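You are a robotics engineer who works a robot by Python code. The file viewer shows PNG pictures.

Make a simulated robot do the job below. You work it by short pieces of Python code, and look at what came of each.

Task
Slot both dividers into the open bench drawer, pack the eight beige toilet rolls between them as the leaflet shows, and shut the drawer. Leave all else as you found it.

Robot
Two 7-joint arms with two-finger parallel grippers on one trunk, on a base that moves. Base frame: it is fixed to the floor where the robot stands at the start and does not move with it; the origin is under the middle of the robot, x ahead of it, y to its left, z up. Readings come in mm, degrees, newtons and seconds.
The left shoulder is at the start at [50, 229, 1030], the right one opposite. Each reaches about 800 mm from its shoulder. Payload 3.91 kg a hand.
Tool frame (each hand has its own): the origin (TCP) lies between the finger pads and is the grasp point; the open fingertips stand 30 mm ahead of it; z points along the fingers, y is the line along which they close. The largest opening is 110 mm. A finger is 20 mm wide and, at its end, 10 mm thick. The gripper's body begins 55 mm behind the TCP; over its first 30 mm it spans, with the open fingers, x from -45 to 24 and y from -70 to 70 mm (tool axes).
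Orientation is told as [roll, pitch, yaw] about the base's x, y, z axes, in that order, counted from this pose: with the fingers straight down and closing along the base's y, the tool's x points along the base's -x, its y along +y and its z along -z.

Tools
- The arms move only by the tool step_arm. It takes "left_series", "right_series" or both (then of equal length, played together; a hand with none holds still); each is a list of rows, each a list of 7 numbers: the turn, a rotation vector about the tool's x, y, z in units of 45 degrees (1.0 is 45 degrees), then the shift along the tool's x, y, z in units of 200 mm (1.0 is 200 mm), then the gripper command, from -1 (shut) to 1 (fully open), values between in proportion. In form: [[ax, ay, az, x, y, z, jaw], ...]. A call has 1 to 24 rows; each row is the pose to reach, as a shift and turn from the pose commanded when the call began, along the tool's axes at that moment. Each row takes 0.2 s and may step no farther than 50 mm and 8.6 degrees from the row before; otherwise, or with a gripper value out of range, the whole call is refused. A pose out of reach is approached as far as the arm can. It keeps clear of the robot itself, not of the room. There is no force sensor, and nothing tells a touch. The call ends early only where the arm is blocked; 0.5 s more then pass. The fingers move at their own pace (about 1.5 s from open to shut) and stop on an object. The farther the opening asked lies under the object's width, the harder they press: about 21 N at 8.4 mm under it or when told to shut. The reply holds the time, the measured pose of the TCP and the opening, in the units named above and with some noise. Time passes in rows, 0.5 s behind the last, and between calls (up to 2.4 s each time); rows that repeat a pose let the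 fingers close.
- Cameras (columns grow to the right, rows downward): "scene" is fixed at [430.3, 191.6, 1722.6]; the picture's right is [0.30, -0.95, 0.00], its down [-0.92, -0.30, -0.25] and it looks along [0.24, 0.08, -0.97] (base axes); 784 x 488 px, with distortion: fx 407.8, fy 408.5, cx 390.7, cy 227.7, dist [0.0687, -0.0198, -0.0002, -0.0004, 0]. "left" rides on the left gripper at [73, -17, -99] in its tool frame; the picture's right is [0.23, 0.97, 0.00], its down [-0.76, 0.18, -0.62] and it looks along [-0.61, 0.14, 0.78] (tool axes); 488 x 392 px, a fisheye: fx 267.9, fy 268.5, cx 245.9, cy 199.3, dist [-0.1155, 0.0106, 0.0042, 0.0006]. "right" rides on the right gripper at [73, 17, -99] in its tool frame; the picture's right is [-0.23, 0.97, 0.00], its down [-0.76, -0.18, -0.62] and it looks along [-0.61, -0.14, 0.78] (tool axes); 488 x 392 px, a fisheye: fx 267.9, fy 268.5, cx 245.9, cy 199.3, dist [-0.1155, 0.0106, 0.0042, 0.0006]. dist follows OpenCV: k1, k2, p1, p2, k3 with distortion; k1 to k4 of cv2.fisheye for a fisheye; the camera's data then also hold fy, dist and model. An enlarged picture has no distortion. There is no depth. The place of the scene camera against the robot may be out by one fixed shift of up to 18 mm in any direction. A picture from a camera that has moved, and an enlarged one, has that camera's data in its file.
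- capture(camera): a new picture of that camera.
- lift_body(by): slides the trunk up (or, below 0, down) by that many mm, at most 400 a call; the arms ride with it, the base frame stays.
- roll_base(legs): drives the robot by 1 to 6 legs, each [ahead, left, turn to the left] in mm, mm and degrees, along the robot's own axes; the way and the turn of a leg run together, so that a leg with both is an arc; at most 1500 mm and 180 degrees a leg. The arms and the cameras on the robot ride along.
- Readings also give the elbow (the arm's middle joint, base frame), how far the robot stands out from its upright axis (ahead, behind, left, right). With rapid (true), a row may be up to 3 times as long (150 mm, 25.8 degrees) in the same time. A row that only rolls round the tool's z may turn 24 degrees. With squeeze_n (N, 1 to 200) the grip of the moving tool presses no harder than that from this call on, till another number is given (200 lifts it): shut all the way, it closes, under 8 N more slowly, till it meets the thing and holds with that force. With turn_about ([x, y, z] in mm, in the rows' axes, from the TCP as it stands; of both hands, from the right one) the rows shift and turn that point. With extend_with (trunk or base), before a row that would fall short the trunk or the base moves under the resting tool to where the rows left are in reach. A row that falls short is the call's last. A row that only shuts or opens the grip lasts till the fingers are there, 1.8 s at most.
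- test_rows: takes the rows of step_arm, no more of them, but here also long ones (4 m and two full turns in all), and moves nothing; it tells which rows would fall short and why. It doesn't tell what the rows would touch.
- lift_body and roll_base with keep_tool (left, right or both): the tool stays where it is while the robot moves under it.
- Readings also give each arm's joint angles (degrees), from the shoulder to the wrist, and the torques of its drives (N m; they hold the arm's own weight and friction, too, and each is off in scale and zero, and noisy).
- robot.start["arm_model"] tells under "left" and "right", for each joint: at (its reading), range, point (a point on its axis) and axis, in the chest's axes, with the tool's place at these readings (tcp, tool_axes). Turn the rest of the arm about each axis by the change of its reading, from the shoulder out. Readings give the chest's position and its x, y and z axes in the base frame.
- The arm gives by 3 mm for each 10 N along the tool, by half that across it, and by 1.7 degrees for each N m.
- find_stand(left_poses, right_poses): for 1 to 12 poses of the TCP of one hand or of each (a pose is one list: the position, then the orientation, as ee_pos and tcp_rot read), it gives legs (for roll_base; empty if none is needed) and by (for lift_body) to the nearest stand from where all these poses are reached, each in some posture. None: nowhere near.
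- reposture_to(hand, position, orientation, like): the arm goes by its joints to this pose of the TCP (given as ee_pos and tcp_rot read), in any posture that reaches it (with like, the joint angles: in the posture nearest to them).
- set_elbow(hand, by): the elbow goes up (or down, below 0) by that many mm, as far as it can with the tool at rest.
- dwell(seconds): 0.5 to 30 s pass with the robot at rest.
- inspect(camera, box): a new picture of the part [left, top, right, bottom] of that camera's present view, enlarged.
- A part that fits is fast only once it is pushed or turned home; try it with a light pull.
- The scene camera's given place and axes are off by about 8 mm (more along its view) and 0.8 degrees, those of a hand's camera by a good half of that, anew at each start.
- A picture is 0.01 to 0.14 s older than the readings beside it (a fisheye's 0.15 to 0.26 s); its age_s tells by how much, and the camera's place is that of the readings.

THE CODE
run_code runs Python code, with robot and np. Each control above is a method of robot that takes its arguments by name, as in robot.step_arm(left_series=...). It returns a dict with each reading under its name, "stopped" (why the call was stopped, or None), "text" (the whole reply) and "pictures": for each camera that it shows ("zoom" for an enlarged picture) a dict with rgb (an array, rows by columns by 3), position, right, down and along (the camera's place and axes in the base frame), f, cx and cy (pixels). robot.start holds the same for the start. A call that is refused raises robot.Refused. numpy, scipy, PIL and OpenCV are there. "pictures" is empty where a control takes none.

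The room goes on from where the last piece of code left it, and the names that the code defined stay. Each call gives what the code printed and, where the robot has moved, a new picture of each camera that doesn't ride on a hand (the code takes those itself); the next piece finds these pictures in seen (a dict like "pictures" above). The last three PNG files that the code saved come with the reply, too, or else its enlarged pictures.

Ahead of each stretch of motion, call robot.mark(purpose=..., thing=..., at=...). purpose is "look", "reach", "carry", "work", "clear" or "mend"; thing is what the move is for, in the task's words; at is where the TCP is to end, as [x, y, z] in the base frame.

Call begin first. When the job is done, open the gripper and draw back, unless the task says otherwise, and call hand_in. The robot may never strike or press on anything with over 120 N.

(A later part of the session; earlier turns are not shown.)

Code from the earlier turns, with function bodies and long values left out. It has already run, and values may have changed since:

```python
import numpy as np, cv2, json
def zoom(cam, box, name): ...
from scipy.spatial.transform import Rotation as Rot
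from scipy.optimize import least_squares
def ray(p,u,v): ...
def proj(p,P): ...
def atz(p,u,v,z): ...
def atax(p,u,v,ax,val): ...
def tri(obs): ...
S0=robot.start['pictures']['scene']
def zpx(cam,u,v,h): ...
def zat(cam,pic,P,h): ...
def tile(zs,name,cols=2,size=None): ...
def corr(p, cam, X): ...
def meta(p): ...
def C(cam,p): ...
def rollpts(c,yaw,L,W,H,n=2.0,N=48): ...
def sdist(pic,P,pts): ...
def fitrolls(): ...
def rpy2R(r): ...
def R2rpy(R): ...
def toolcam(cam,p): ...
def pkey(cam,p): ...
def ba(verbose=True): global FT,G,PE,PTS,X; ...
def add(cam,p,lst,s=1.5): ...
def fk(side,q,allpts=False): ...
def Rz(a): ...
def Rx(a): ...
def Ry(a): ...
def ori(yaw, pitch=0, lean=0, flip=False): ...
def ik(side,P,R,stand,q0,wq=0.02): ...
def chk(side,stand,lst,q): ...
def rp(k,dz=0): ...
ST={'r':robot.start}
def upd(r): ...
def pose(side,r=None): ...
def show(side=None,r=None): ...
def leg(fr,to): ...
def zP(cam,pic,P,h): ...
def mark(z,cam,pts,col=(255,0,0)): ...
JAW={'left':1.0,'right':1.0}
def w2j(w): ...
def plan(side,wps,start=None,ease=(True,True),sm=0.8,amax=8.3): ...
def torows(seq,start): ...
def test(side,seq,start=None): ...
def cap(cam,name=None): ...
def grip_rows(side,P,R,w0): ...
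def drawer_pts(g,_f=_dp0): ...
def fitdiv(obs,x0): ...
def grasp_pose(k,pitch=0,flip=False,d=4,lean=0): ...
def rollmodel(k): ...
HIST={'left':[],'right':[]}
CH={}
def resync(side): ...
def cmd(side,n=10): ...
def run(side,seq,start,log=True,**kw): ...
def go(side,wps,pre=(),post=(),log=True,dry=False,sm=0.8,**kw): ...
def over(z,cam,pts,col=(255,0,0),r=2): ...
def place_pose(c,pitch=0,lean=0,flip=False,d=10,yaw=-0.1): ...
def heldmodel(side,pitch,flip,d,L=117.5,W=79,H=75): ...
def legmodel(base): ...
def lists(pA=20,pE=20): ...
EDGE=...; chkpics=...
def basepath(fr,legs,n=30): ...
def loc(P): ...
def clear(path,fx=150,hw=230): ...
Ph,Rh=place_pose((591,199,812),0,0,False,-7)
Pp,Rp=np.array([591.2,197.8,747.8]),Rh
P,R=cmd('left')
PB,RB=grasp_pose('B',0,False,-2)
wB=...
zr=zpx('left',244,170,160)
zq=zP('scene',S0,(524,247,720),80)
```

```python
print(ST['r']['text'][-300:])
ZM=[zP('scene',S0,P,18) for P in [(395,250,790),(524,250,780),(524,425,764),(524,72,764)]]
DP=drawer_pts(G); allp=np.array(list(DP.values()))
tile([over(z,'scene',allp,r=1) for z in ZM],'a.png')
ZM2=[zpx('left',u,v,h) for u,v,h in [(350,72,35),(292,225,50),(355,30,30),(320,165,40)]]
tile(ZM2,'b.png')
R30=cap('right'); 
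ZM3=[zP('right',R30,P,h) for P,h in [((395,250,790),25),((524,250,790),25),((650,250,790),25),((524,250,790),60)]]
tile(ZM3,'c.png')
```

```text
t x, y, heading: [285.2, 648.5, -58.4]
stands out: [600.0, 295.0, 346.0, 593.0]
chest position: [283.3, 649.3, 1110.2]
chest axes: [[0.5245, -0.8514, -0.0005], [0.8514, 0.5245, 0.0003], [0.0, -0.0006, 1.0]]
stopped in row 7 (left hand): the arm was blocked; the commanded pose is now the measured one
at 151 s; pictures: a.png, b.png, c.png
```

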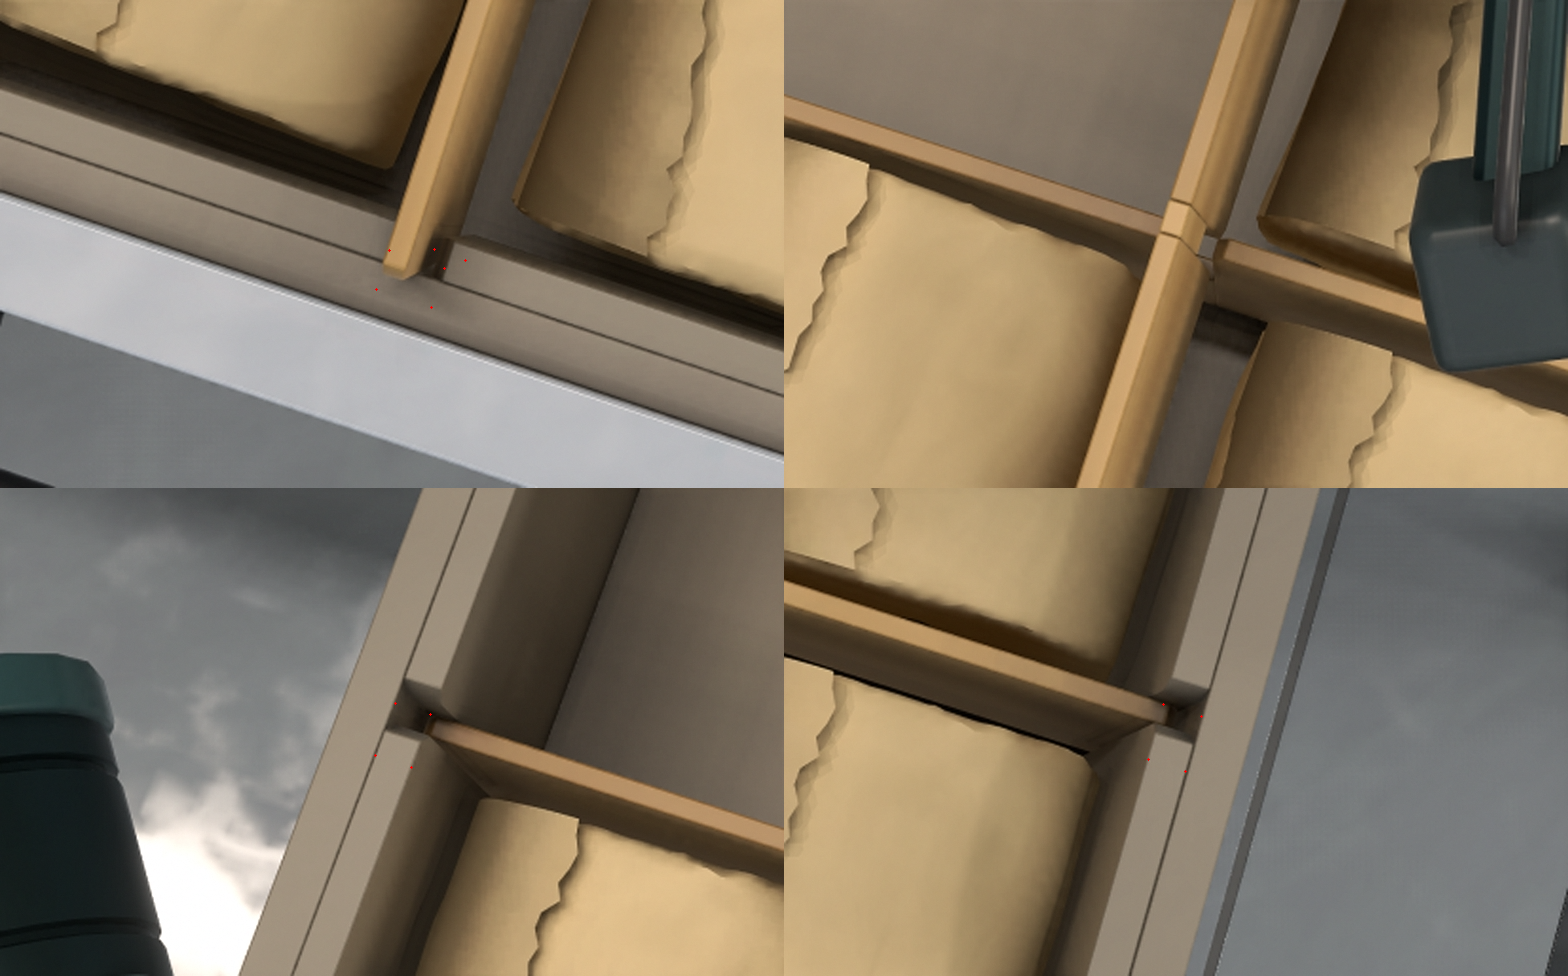

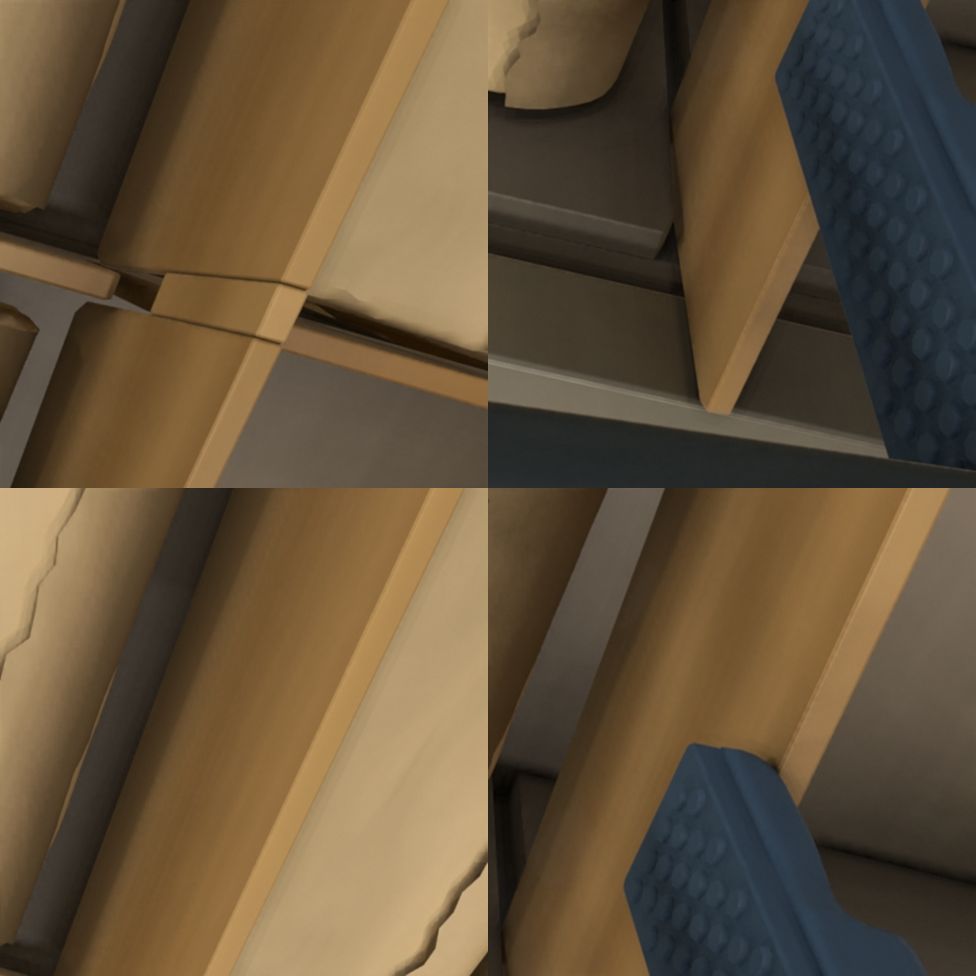

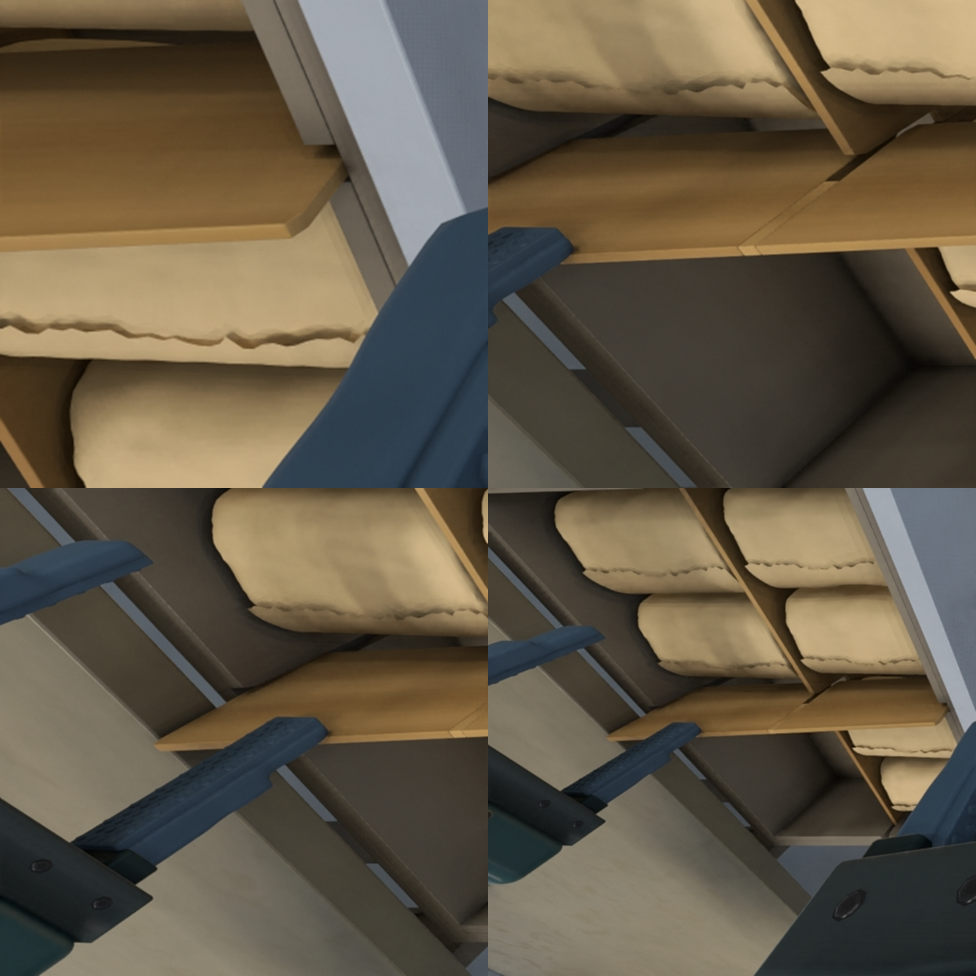

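```python
c=[C('scene',z) for z in ZM]
print('slots now',atz(c[2],403,679-488,764),DP['Lof'],atz(c[2],386,729-488,764),DP['Lon'],atz(c[3],1210-784,688-488,764),DP['Rof'],atz(c[3],1193-784,743-488,764),DP['Ron'])
hl=[C('left',z) for z in ZM2]; hr=[C('right',z) for z in ZM3]
def fitdiv2(obs,x0):
    def res(x):
        R=Rot.from_euler('yzx',x[3:6],degrees=True).as_matrix(); r=[]
        for c,Pd,u,v,s in obs: r+=list((proj(c,R@np.array(Pd)+x[:3])[0]-[u,v])/s)
        return np.array(r)
    s=least_squares(res,x0,loss='soft_l1'); R=Rot.from_euler('yzx',s.x[3:6],degrees=True).as_matrix()
    with np.printoptions(precision=2): print('pose',s.x,'res',s.fun)
    for n,Pd in [('front bottom',(-136,0,-80)),('far bottom',(136,0,-80)),('front top',(-136,0,0)),('far top',(136,0,0))]: print(n,R@np.array(Pd)+s.x[:3])
    return s.x
obs=[(c[0],(-134,0,0),396,268,3),(c[1],(3,0,0),1180-784,201,3),(c[1],(-3,0,0),1169-784,234,3),
(hl[0],(-3,0,0),295,287,8),(hl[0],(3,0,0),268,341,8),(hl[0],(-3,-1.9,-38.3),167,274,8),(hl[0],(3,-1.9,-38.3),152,312,8),(hl[1],(134,0,0),719-488,411,8),
(hr[0],(-134,0,0),287,232,5),(hr[1],(0,0,0),748-488,251,5),(hr[2],(134,0,0),160,747-488,5)]
DV=fitdiv2(obs,[530,250,805,0,0,-5])
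P,R=pose('left'); print('finger outer tip',P+R@[0,75.7/2+10,28],'step',P+R@[0,75.7/2+15,1])
```

```text
slots now [533.6 426.1 764. ] [529.1 426.  764. ] [524.3 425.9 764. ] [519.4 426.  764. ] [533.7  68.4 764. ] [528.6  68.6 764. ] [523.8  68.6 764. ] [518.8  68.6 764. ]
pose [526.05 249.41 795.14  -3.65  -0.11  -2.12] res [ 0.01 -2.26  0.45 -0.18  0.46  0.16  0.54 -0.73  0.57 -0.4   0.28 -0.76
 -0.1   0.04  0.17  0.45 -0.33 -0.15  0.91 -0.17  0.38  0.08]
front bottom [395.4 246.4 706.7]
far bottom [666.9 246.5 724. ]
front top [390.3 249.3 786.5]
far top [661.8 249.5 803.8]
finger outer tip [593.2 247.4 797.7] step [594.3 254.8 824.1]
at 151 s; pictures: none, as the robot has not moved
```

```python
P,R=pose('left')
robot.mark(purpose='mend',thing='short divider',at=(P+[0,-10,12]).tolist())
_=go('left',[(P+[0,-7,2],Rx(2)@R,None,4),(P+[0,-10,14],ori(-0.1),None,8)])
resync('left')
L14=cap('left','l.png'); R31=cap('right')
ZM=[zP('scene',S0,P,18) for P in [(395,250,770),(524,250,760)]]
tile(ZM,'a.png')
ZM3=[zP('right',R31,P,h) for P,h in [((524,250,770),55),((650,250,770),25)]]
tile(ZM3,'c.png')
```

```text
n 5 pos err [-0.6  1.2 -1.6] rot err [0.7, -0.4, -0.2]
left [593.5, 193.4, 842.1] [0.7, -0.4, -0.3] w 95.6 q [78.4, 7.1, -84.7, 59.6, 78.1, -88.3, 110.5] elb [681.7, 477.4, 1051.8] tq [22.74, -1.28, 6.0, -0.14, 0.12, -0.26, -0.23]
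t 152.7 base [285.2, 648.4, -58.4] chest [283.2, 649.8, 1110.2] out [612.0, 295.0, 313.0, 593.0]
at 153 s; pictures: scene, l.png, a.png, c.png
```

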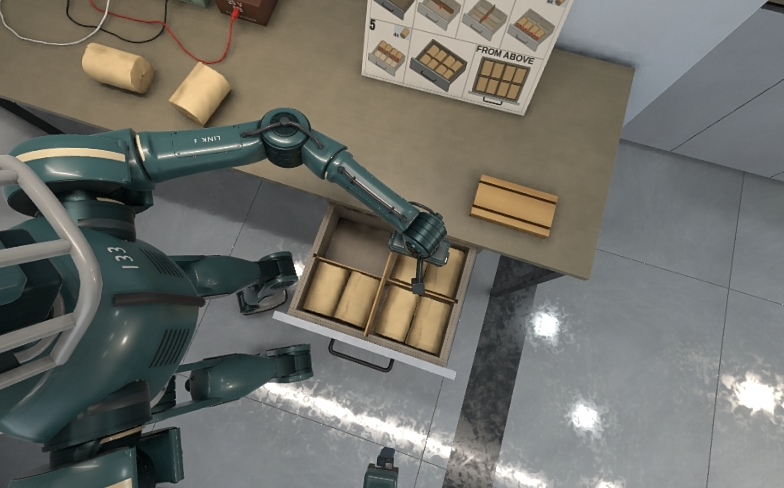

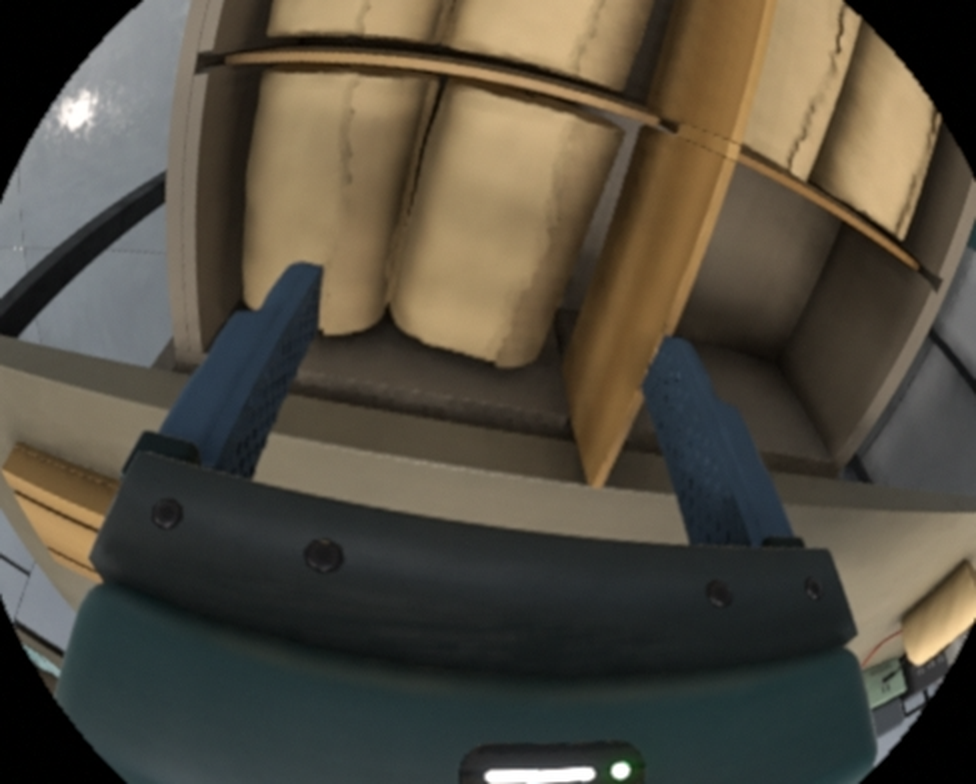

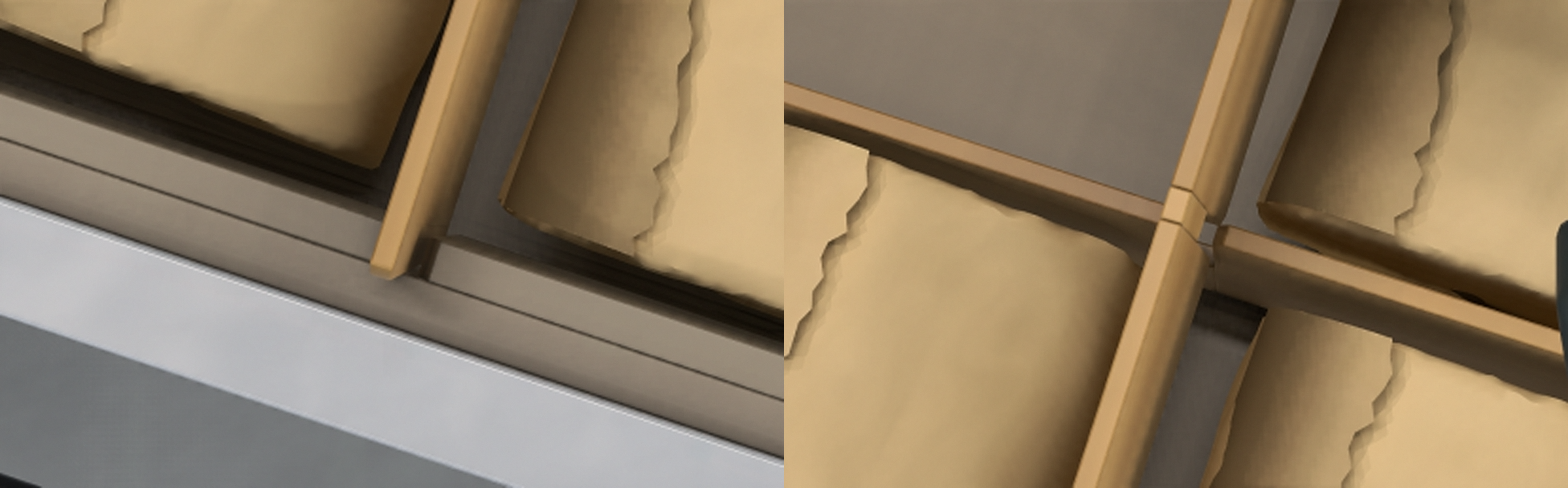

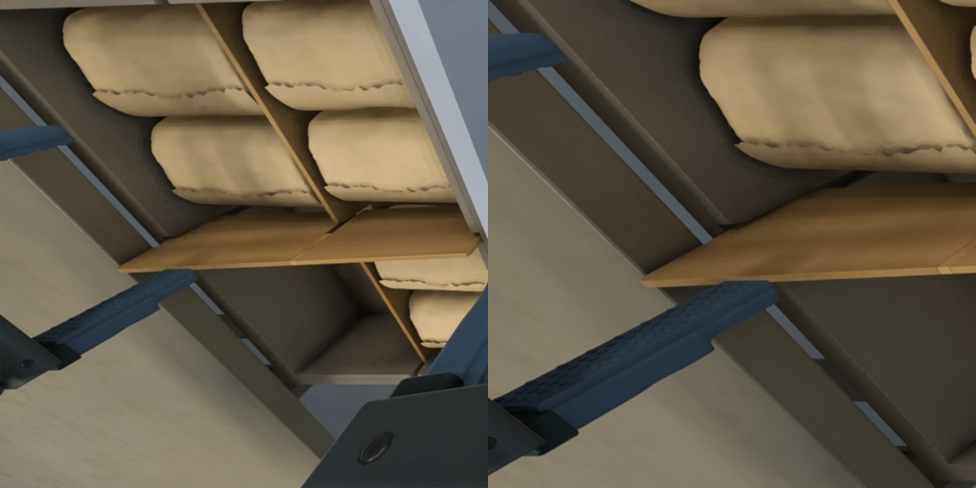

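```python
def run(side,seq,start,log=True,**kw):
    assert len(seq)<=24,len(seq)
    rows=torows(seq,start)
    r=upd(robot.step_arm(**{side+'_series':rows},**kw)); JAW[side]=seq[-1][2]
    Pc,Rc=CH[side]; l=np.array(rows[-1])
    CH[side]=(Pc+Rc@(l[3:6]*200),Rc@Rot.from_rotvec(np.radians(l[:3]*45)).as_matrix())
    if r.get('stopped'): resync(side); JAW[side]=w2j(r[side+'_grip_width'])
    elif log: HIST[side].append((CH[side],pose(side)))
    P,R=pose(side)
    print('n',len(seq),'pos err',P-seq[-1][0],'rot err',np.degrees(Rot.from_matrix(R@seq[-1][1].T).as_rotvec()).round(2).tolist()); show(side)
    return r
Rv=ori(-0.1)
robot.mark(purpose='mend',thing='short divider',at=[620,247.5,774])
_=go('left',[((606,222,846),Rv,45,10),((620,249.3,843),Rv,0,10),((620,249.3,838),Rv,0,5),((620,249,816),Rv,0,4)],squeeze_n=200,log=False)
L15=cap('left','l.png'); R32=cap('right')
ZM3=[zP('right',R32,P,h) for P,h in [((524,250,770),55),((630,250,770),25)]]
tile(ZM3,'c.png')
```

```text
n 14 pos err [-0.9 -0.4  1.6] rot err [0.3, -0.2, 0.2]
left [619.1, 248.6, 817.6] [0.3, -0.2, 0.1] w 0.0 q [75.4, 19.7, -86.4, 76.6, 77.0, -85.8, 115.5] elb [728.5, 523.2, 1035.1] tq [20.08, -0.22, 6.39, -0.18, 0.03, 0.05, -0.12]
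t 155.7 base [281.3, 649.3, -58.7] chest [283.6, 648.5, 1109.6] out [578.0, 295.0, 378.0, 593.0]
at 156 s; pictures: scene, l.png, c.png
```

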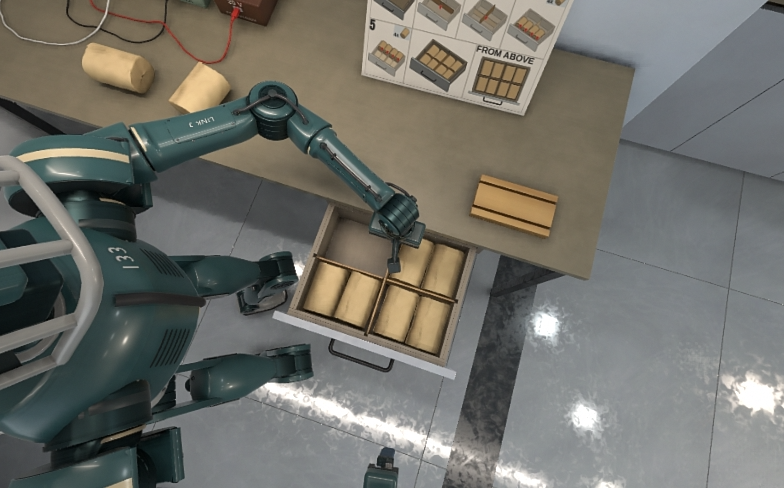

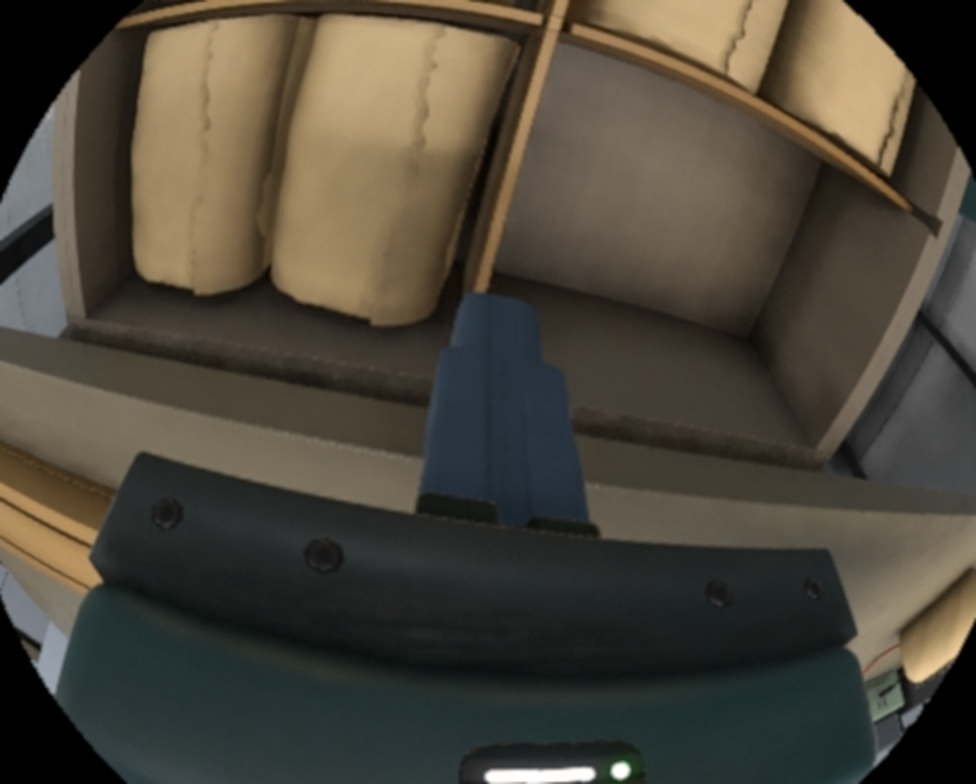

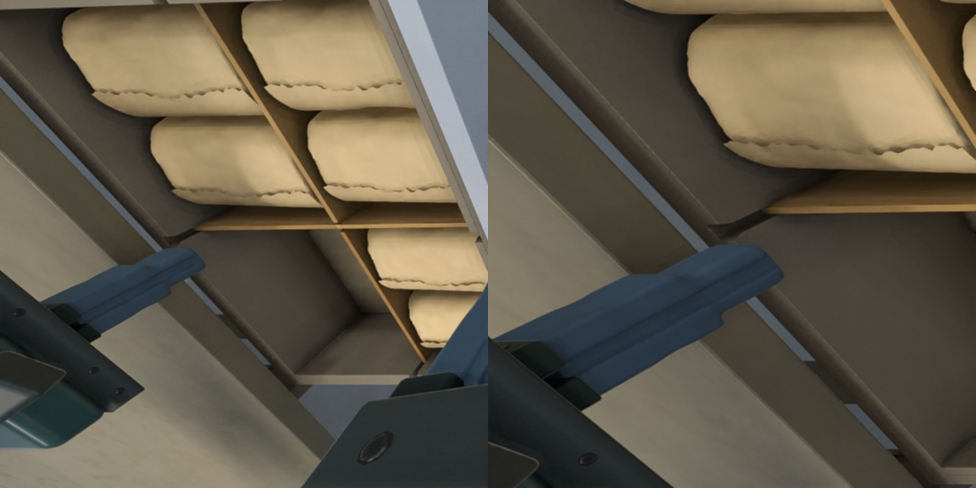

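```python
ZM=[zP('scene',S0,P,14) for P in [(398,247,750),(529,247,744),(529,425,764),(529,72,764)]]
tile(ZM,'a.png')
ZM3=[zP('right',R32,P,h) for P,h in [((529,247,744),10),((660,247,750),10)]]+[zpx('left',275,22,22)]
tile(ZM3,'c.png',cols=3)
```

```text
at 156 s; pictures: a.png, c.png
```

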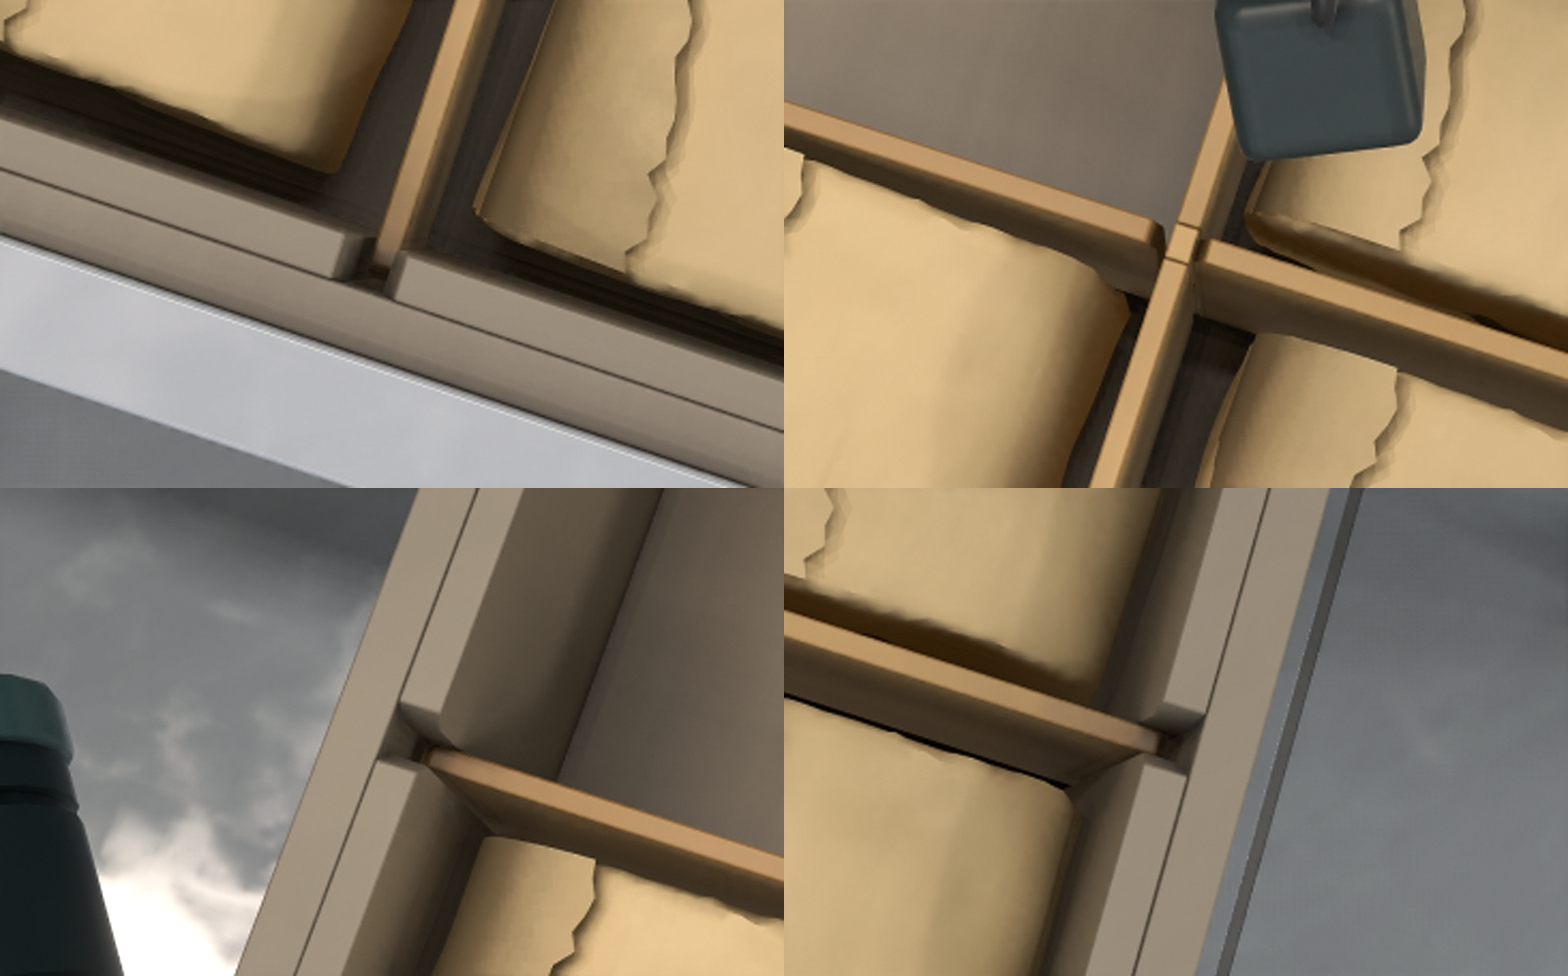

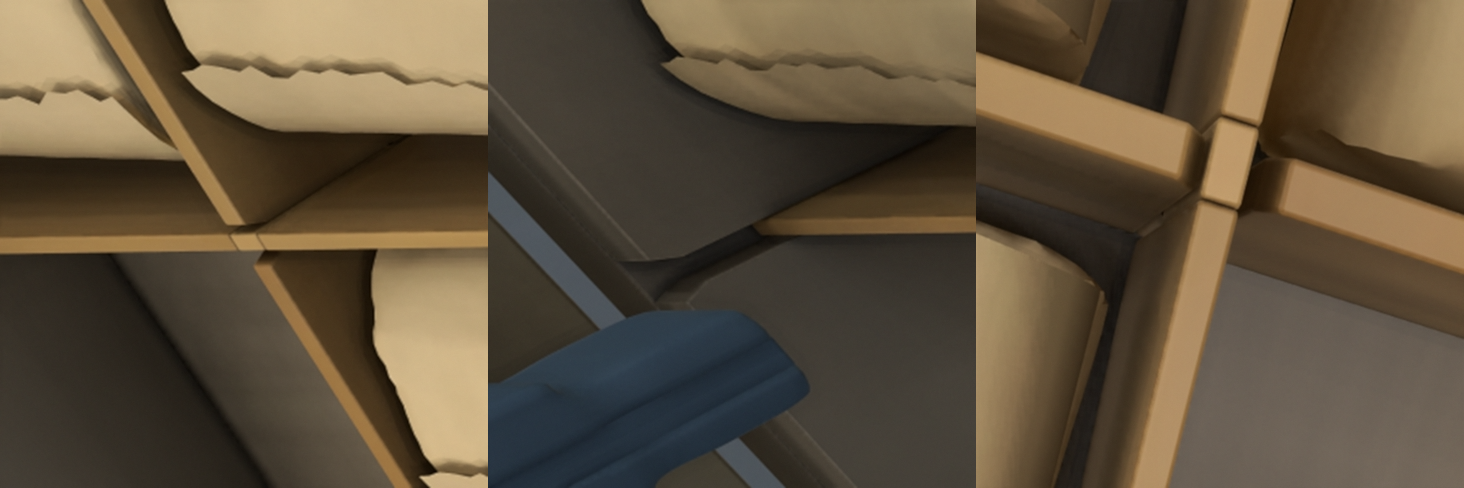

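```python
c=[C('scene',z) for z in ZM]
dx=np.mean([atz(c[2],400,702-488,764)[0]-DP['Lof'][0],atz(c[2],379,757-488,764)[0]-DP['Lon'][0],atz(c[3],1206-784,714-488,764)[0]-DP['Rof'][0],atz(c[3],1189-784,774-488,764)[0]-DP['Ron'][0]]); print('dx',dx)
print('long back face',atz(c[1],0,100,744.4),atz(c[2],784,857-488,744.4),'short left face',atz(c[1],1223-784,85,744.4),atz(c[0],457,0,744.4))
EDGE[:,0]+=dx-0.6
resync('left')
P,R=cmd('left')
robot.mark(purpose='reach',thing='toilet roll',at=PB.tolist())
wB=[(P+[3,25,45],R,20,28),((700,400,915),ori(-3),70,47),((790,620,925),ori(-8),98,47),(PB+[0,-15,58],RB,98,45),(PB+[0,0,30],RB,98,25),(PB,RB,96,16)]
_=go('left',wB)
L16=cap('left','l.png'); zr=zpx('left',244,170,160)
zq=zP('scene',S0,(529,247,720),80)
tile([zq,over(zr,'left',rollmodel('B'))],'a.png')
```

```text
dx 4.963879940659098
long back face [531.3 313.3 744.4] [531.4 363.9 744.4] short left face [554.8 248.2 744.4] [435.5 248.4 744.4]
n 19 pos err [ 1.3  0.4 -1. ] rot err [0.04, 0.2, -0.2]
left [805.8, 800.3, 868.5] [0.0, 0.2, -11.2] w 96.2 q [79.2, 131.7, -96.3, 125.6, 87.6, -74.3, 41.1] elb [616.5, 1014.3, 1140.1] tq [-2.58, 1.37, 6.04, -0.43, 0.1, -0.14, -0.16]
t 160.0 base [281.3, 649.3, -58.7] chest [283.0, 649.2, 1107.6] out [465.0, 295.0, 580.0, 593.0]
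at 160 s; pictures: scene, l.png, a.png
```

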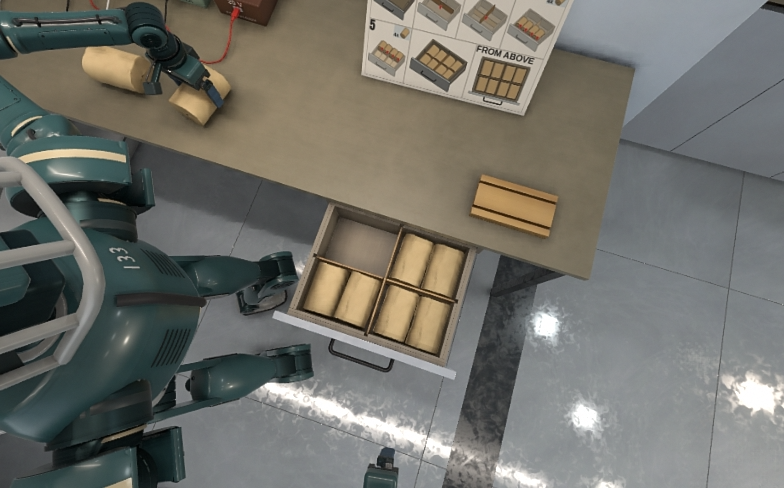

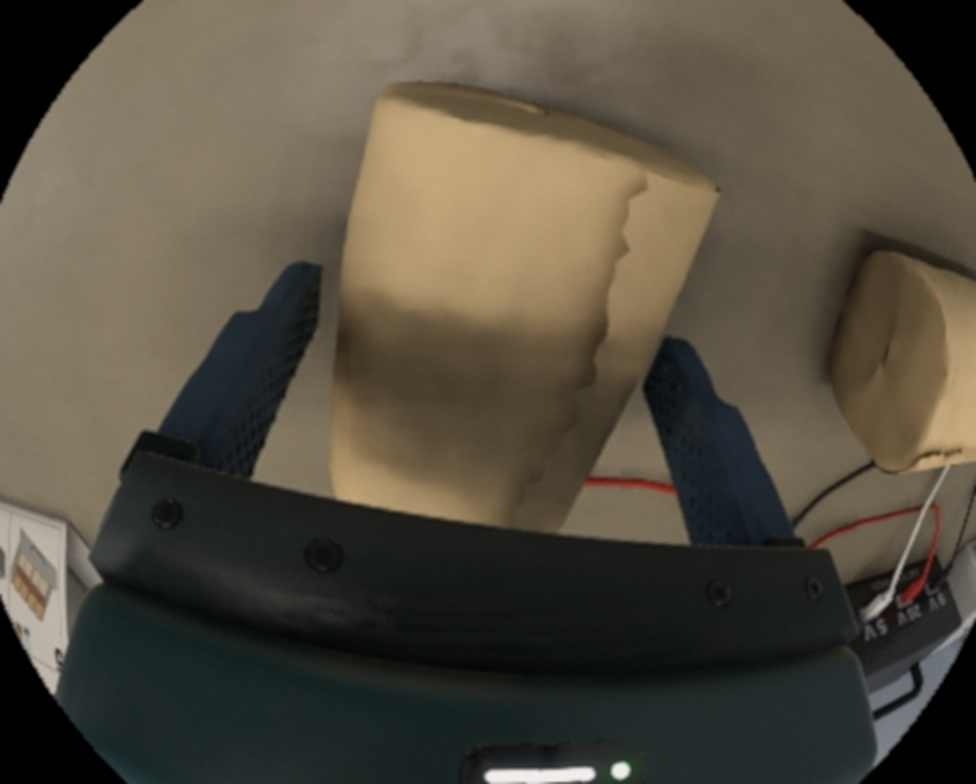

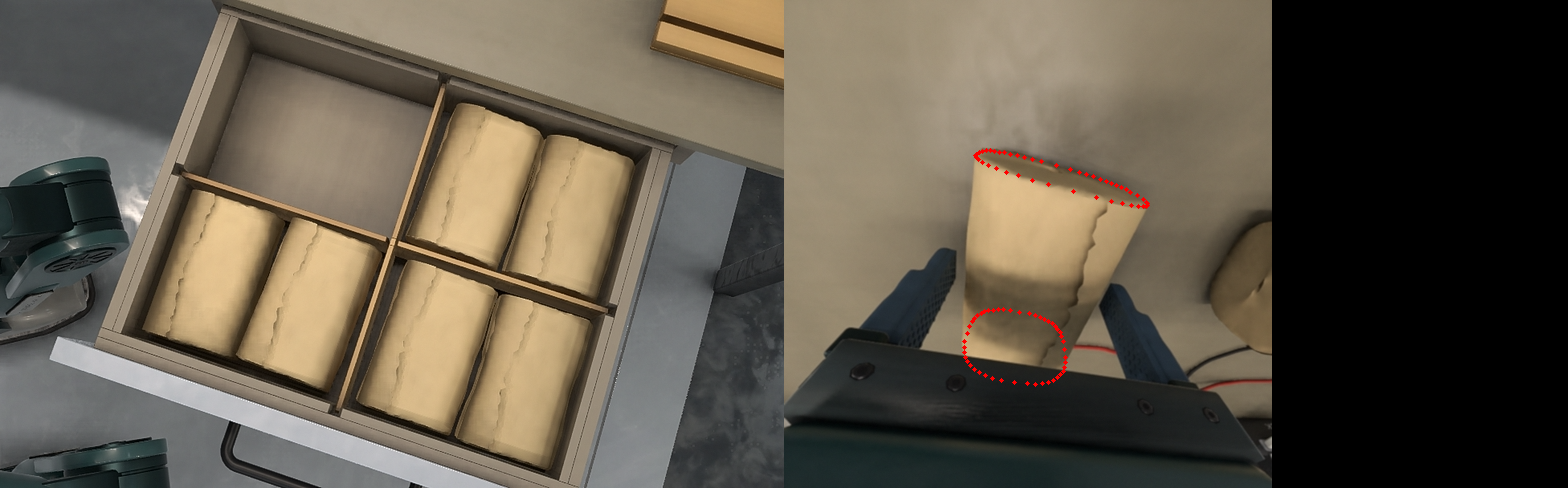

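```python
_=go('left',[],pre=[(PB,RB,w2j(88))],post=[-1.0,-1.0,-1.0],squeeze_n=4)
L17=cap('left')
P,R=cmd('left')
Ph,Rh=place_pose((594.5,364,814),0,14,False,-2)
if 55<ST['r']['left_grip_width']<76:
    robot.mark(purpose='carry',thing='toilet roll',at=[595.5,363,735])
    _=go('left',[(P+[0,0,22],R,None,13),(P+[-5,-70,50],ori(-9,0,2),None,32),((750,550,918),ori(-5,0,7),None,42),(Ph+[10,15,62],Rh,None,42),(Ph+[-3,0,25],Rh,None,24),(Ph,Rh,None,16)])
    L18=cap('left','l.png'); zq,zr=chkpics('left',(595,350,790),0,False,-2)
```

```text
n 4 pos err [-0.2 -0.6 -0.6] rot err [0.02, 0.1, -0.2]
left [804.3, 799.3, 868.9] [0.0, 0.1, -11.2] w 68.9 q [79.1, 131.8, -96.1, 126.0, 87.6, -74.3, 41.3] elb [614.7, 1014.4, 1140.6] tq [-2.96, 1.64, 5.45, -0.31, 0.05, -0.12, -0.18]
t 162.7 base [281.3, 649.3, -58.7] chest [283.1, 649.2, 1107.6] out [465.0, 295.0, 578.0, 593.0]
n 19 pos err [ 1.5  0.  -0.7] rot err [-0.1, 0.1, 0.1]
left [596.0, 356.3, 844.3] [13.9, 0.1, 0.0] w 66.5 q [78.7, 28.5, -90.4, 97.1, 87.9, -96.6, 127.6] elb [761.0, 560.1, 1053.2] tq [18.33, 0.25, 6.74, 0.72, 0.16, -0.34, -0.13]
t 166.9 base [281.3, 649.3, -58.7] chest [285.2, 649.4, 1111.3] out [501.0, 295.0, 417.0, 593.0]
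at 167 s; pictures: scene, l.png, a.png
```

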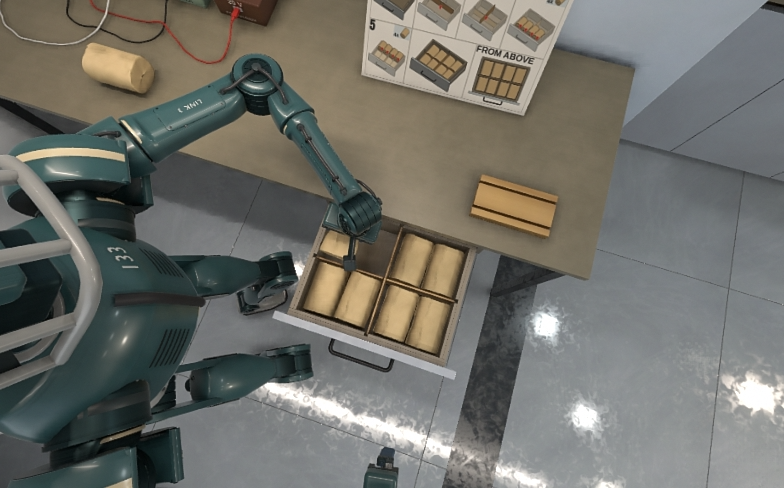

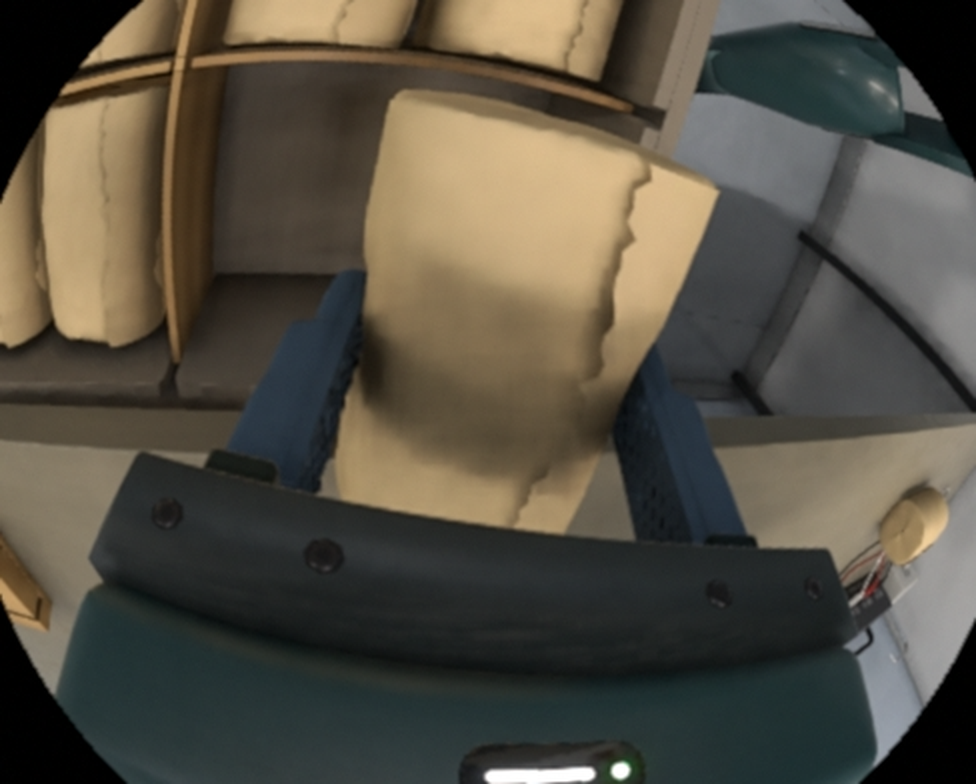

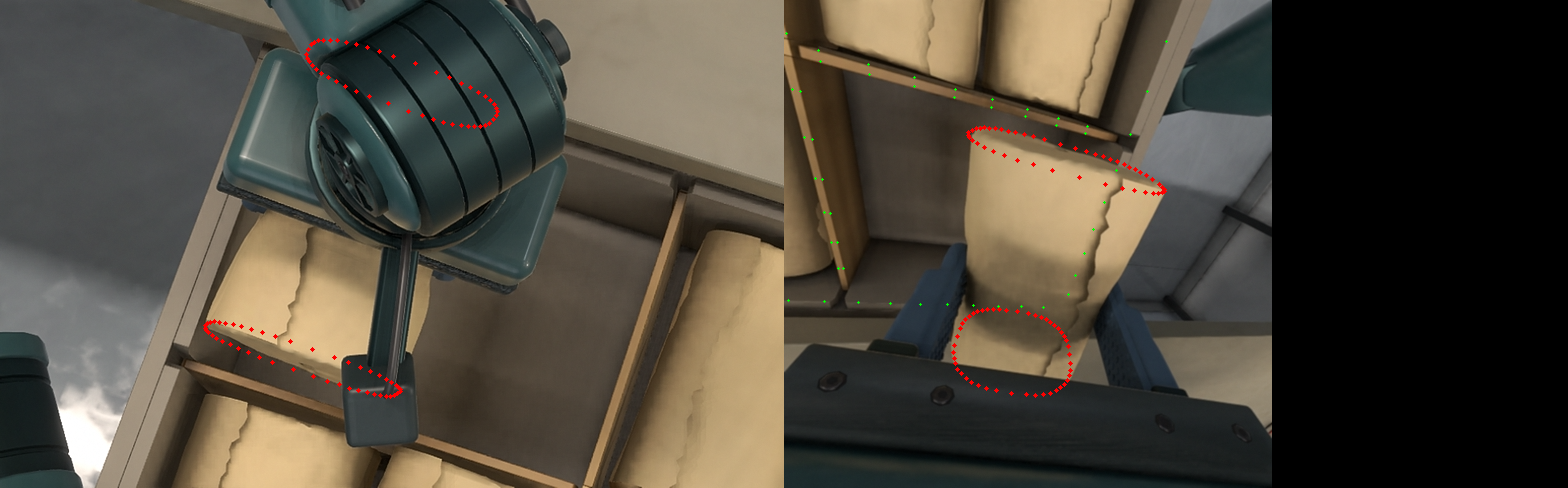

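```python
Pp,Rp=place_pose((595.0,370.9,703.3),0,14,False,-2)
_=go('left',[(Pp+[0,-5,80],Rp,None,16),(Pp+[0,-3,25],Rp,None,20),(Pp,Rp,None,10)],post=[w2j(77),w2j(77)])
L19=cap('left','l.png'); zq,zr=chkpics('left',(595,350,720),0,False,-2)
P,R=cmd('left')
PA,RA=grasp_pose('A',0,False,-7)
wA=[(P-R[:,2]*45,R,None,22),(P-R[:,2]*45+[0,0,62],R,85,38),((760,600,925),ori(-35,0,4),98,48),((805,850,930),ori(-70),98,48),(PA+[0,-25,55],RA,98,45),(PA+[0,0,28],RA,98,26),(PA,RA,96,17)]
s=go('left',wA,dry=True)
PA2,RA2=grasp_pose('A2',0,False,-7)
wA2=[(P-R[:,2]*45,R,None,22),(P-R[:,2]*45+[0,0,62],R,85,38),((760,600,925),ori(30,0,4),98,48),((805,850,930),ori(68),98,48),(PA2+[0,-25,55],RA2,98,45),(PA2+[0,0,28],RA2,98,26),(PA2,RA2,96,17)]
s=go('left',wA2,dry=True)
```

```text
n 11 pos err [0.6 0.1 0.9] rot err [-0.1, 0.1, 0.0]
left [595.6, 363.3, 735.2] [13.9, 0.1, -0.1] w 76.5 q [69.1, 26.2, -96.6, 89.6, 78.8, -86.1, 124.0] elb [748.5, 563.2, 1002.8] tq [17.67, -0.19, 6.2, 1.11, 0.2, -0.32, -0.18]
t 169.6 base [281.3, 649.3, -58.7] chest [282.9, 648.6, 1110.3] out [498.0, 295.0, 411.0, 593.0]
23 rows NOT RUN: every row is in reach
23 rows NOT RUN: every row is in reach
at 170 s; pictures: scene, l.png, a.png
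```

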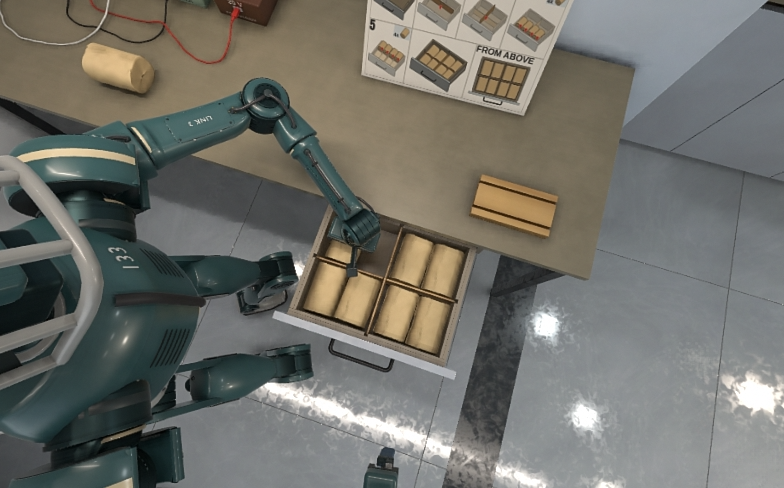

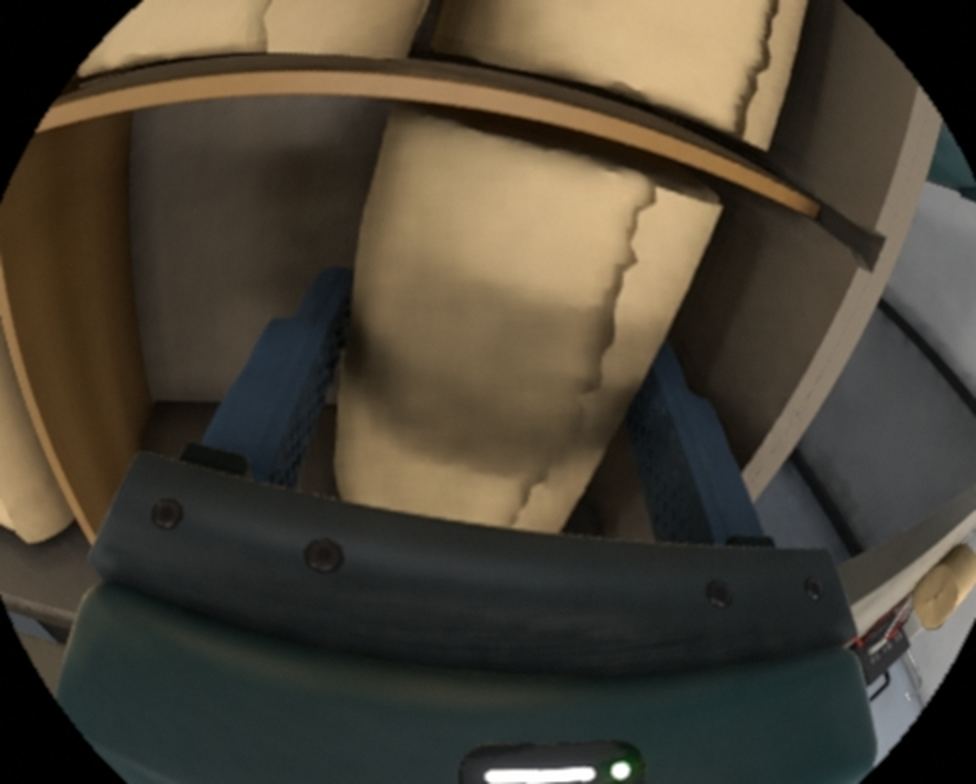

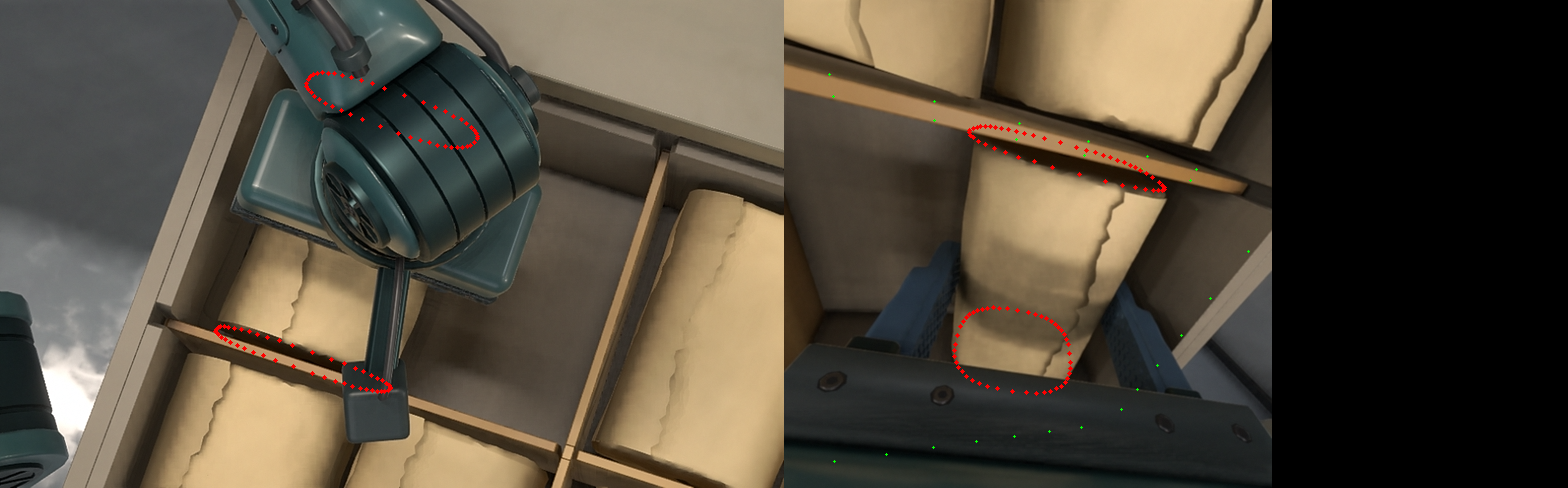

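```python
wA2=[(P-R[:,2]*18,R,80,14),(P-R[:,2]*45,R,86,25),(P-R[:,2]*45+[0,0,62],R,90,40),((760,600,925),ori(30,0,4),98,48),((805,850,930),ori(68),98,48),(PA2+[0,-25,55],RA2,98,46),(PA2+[0,0,28],RA2,98,27),(PA2,RA2,96,18)]
robot.mark(purpose='reach',thing='toilet roll',at=PA2.tolist())
_=go('left',wA2)
L20=cap('left','l.png'); zr=zpx('left',244,170,160)
zq=zP('scene',S0,(595,335,720),42)
tile([zq,over(zr,'left',rollmodel('A'))],'a.png')
```

```text
n 23 pos err [-1.  -0.6  0.1] rot err [0.1, 0.2, 0.19]
left [805.6, 1007.0, 874.6] [0.2, -0.1, 91.0] w 97.0 q [-61.9, 27.1, 89.8, 102.1, 67.4, -107.3, 95.2] elb [517.9, 1010.8, 985.9] tq [-8.75, 3.78, 6.17, 1.43, 0.1, -0.07, -0.13]
t 176.9 base [281.3, 649.3, -58.7] chest [282.8, 648.6, 1110.5] out [465.0, 295.0, 693.0, 593.0]
at 177 s; pictures: scene, l.png, a.png
```

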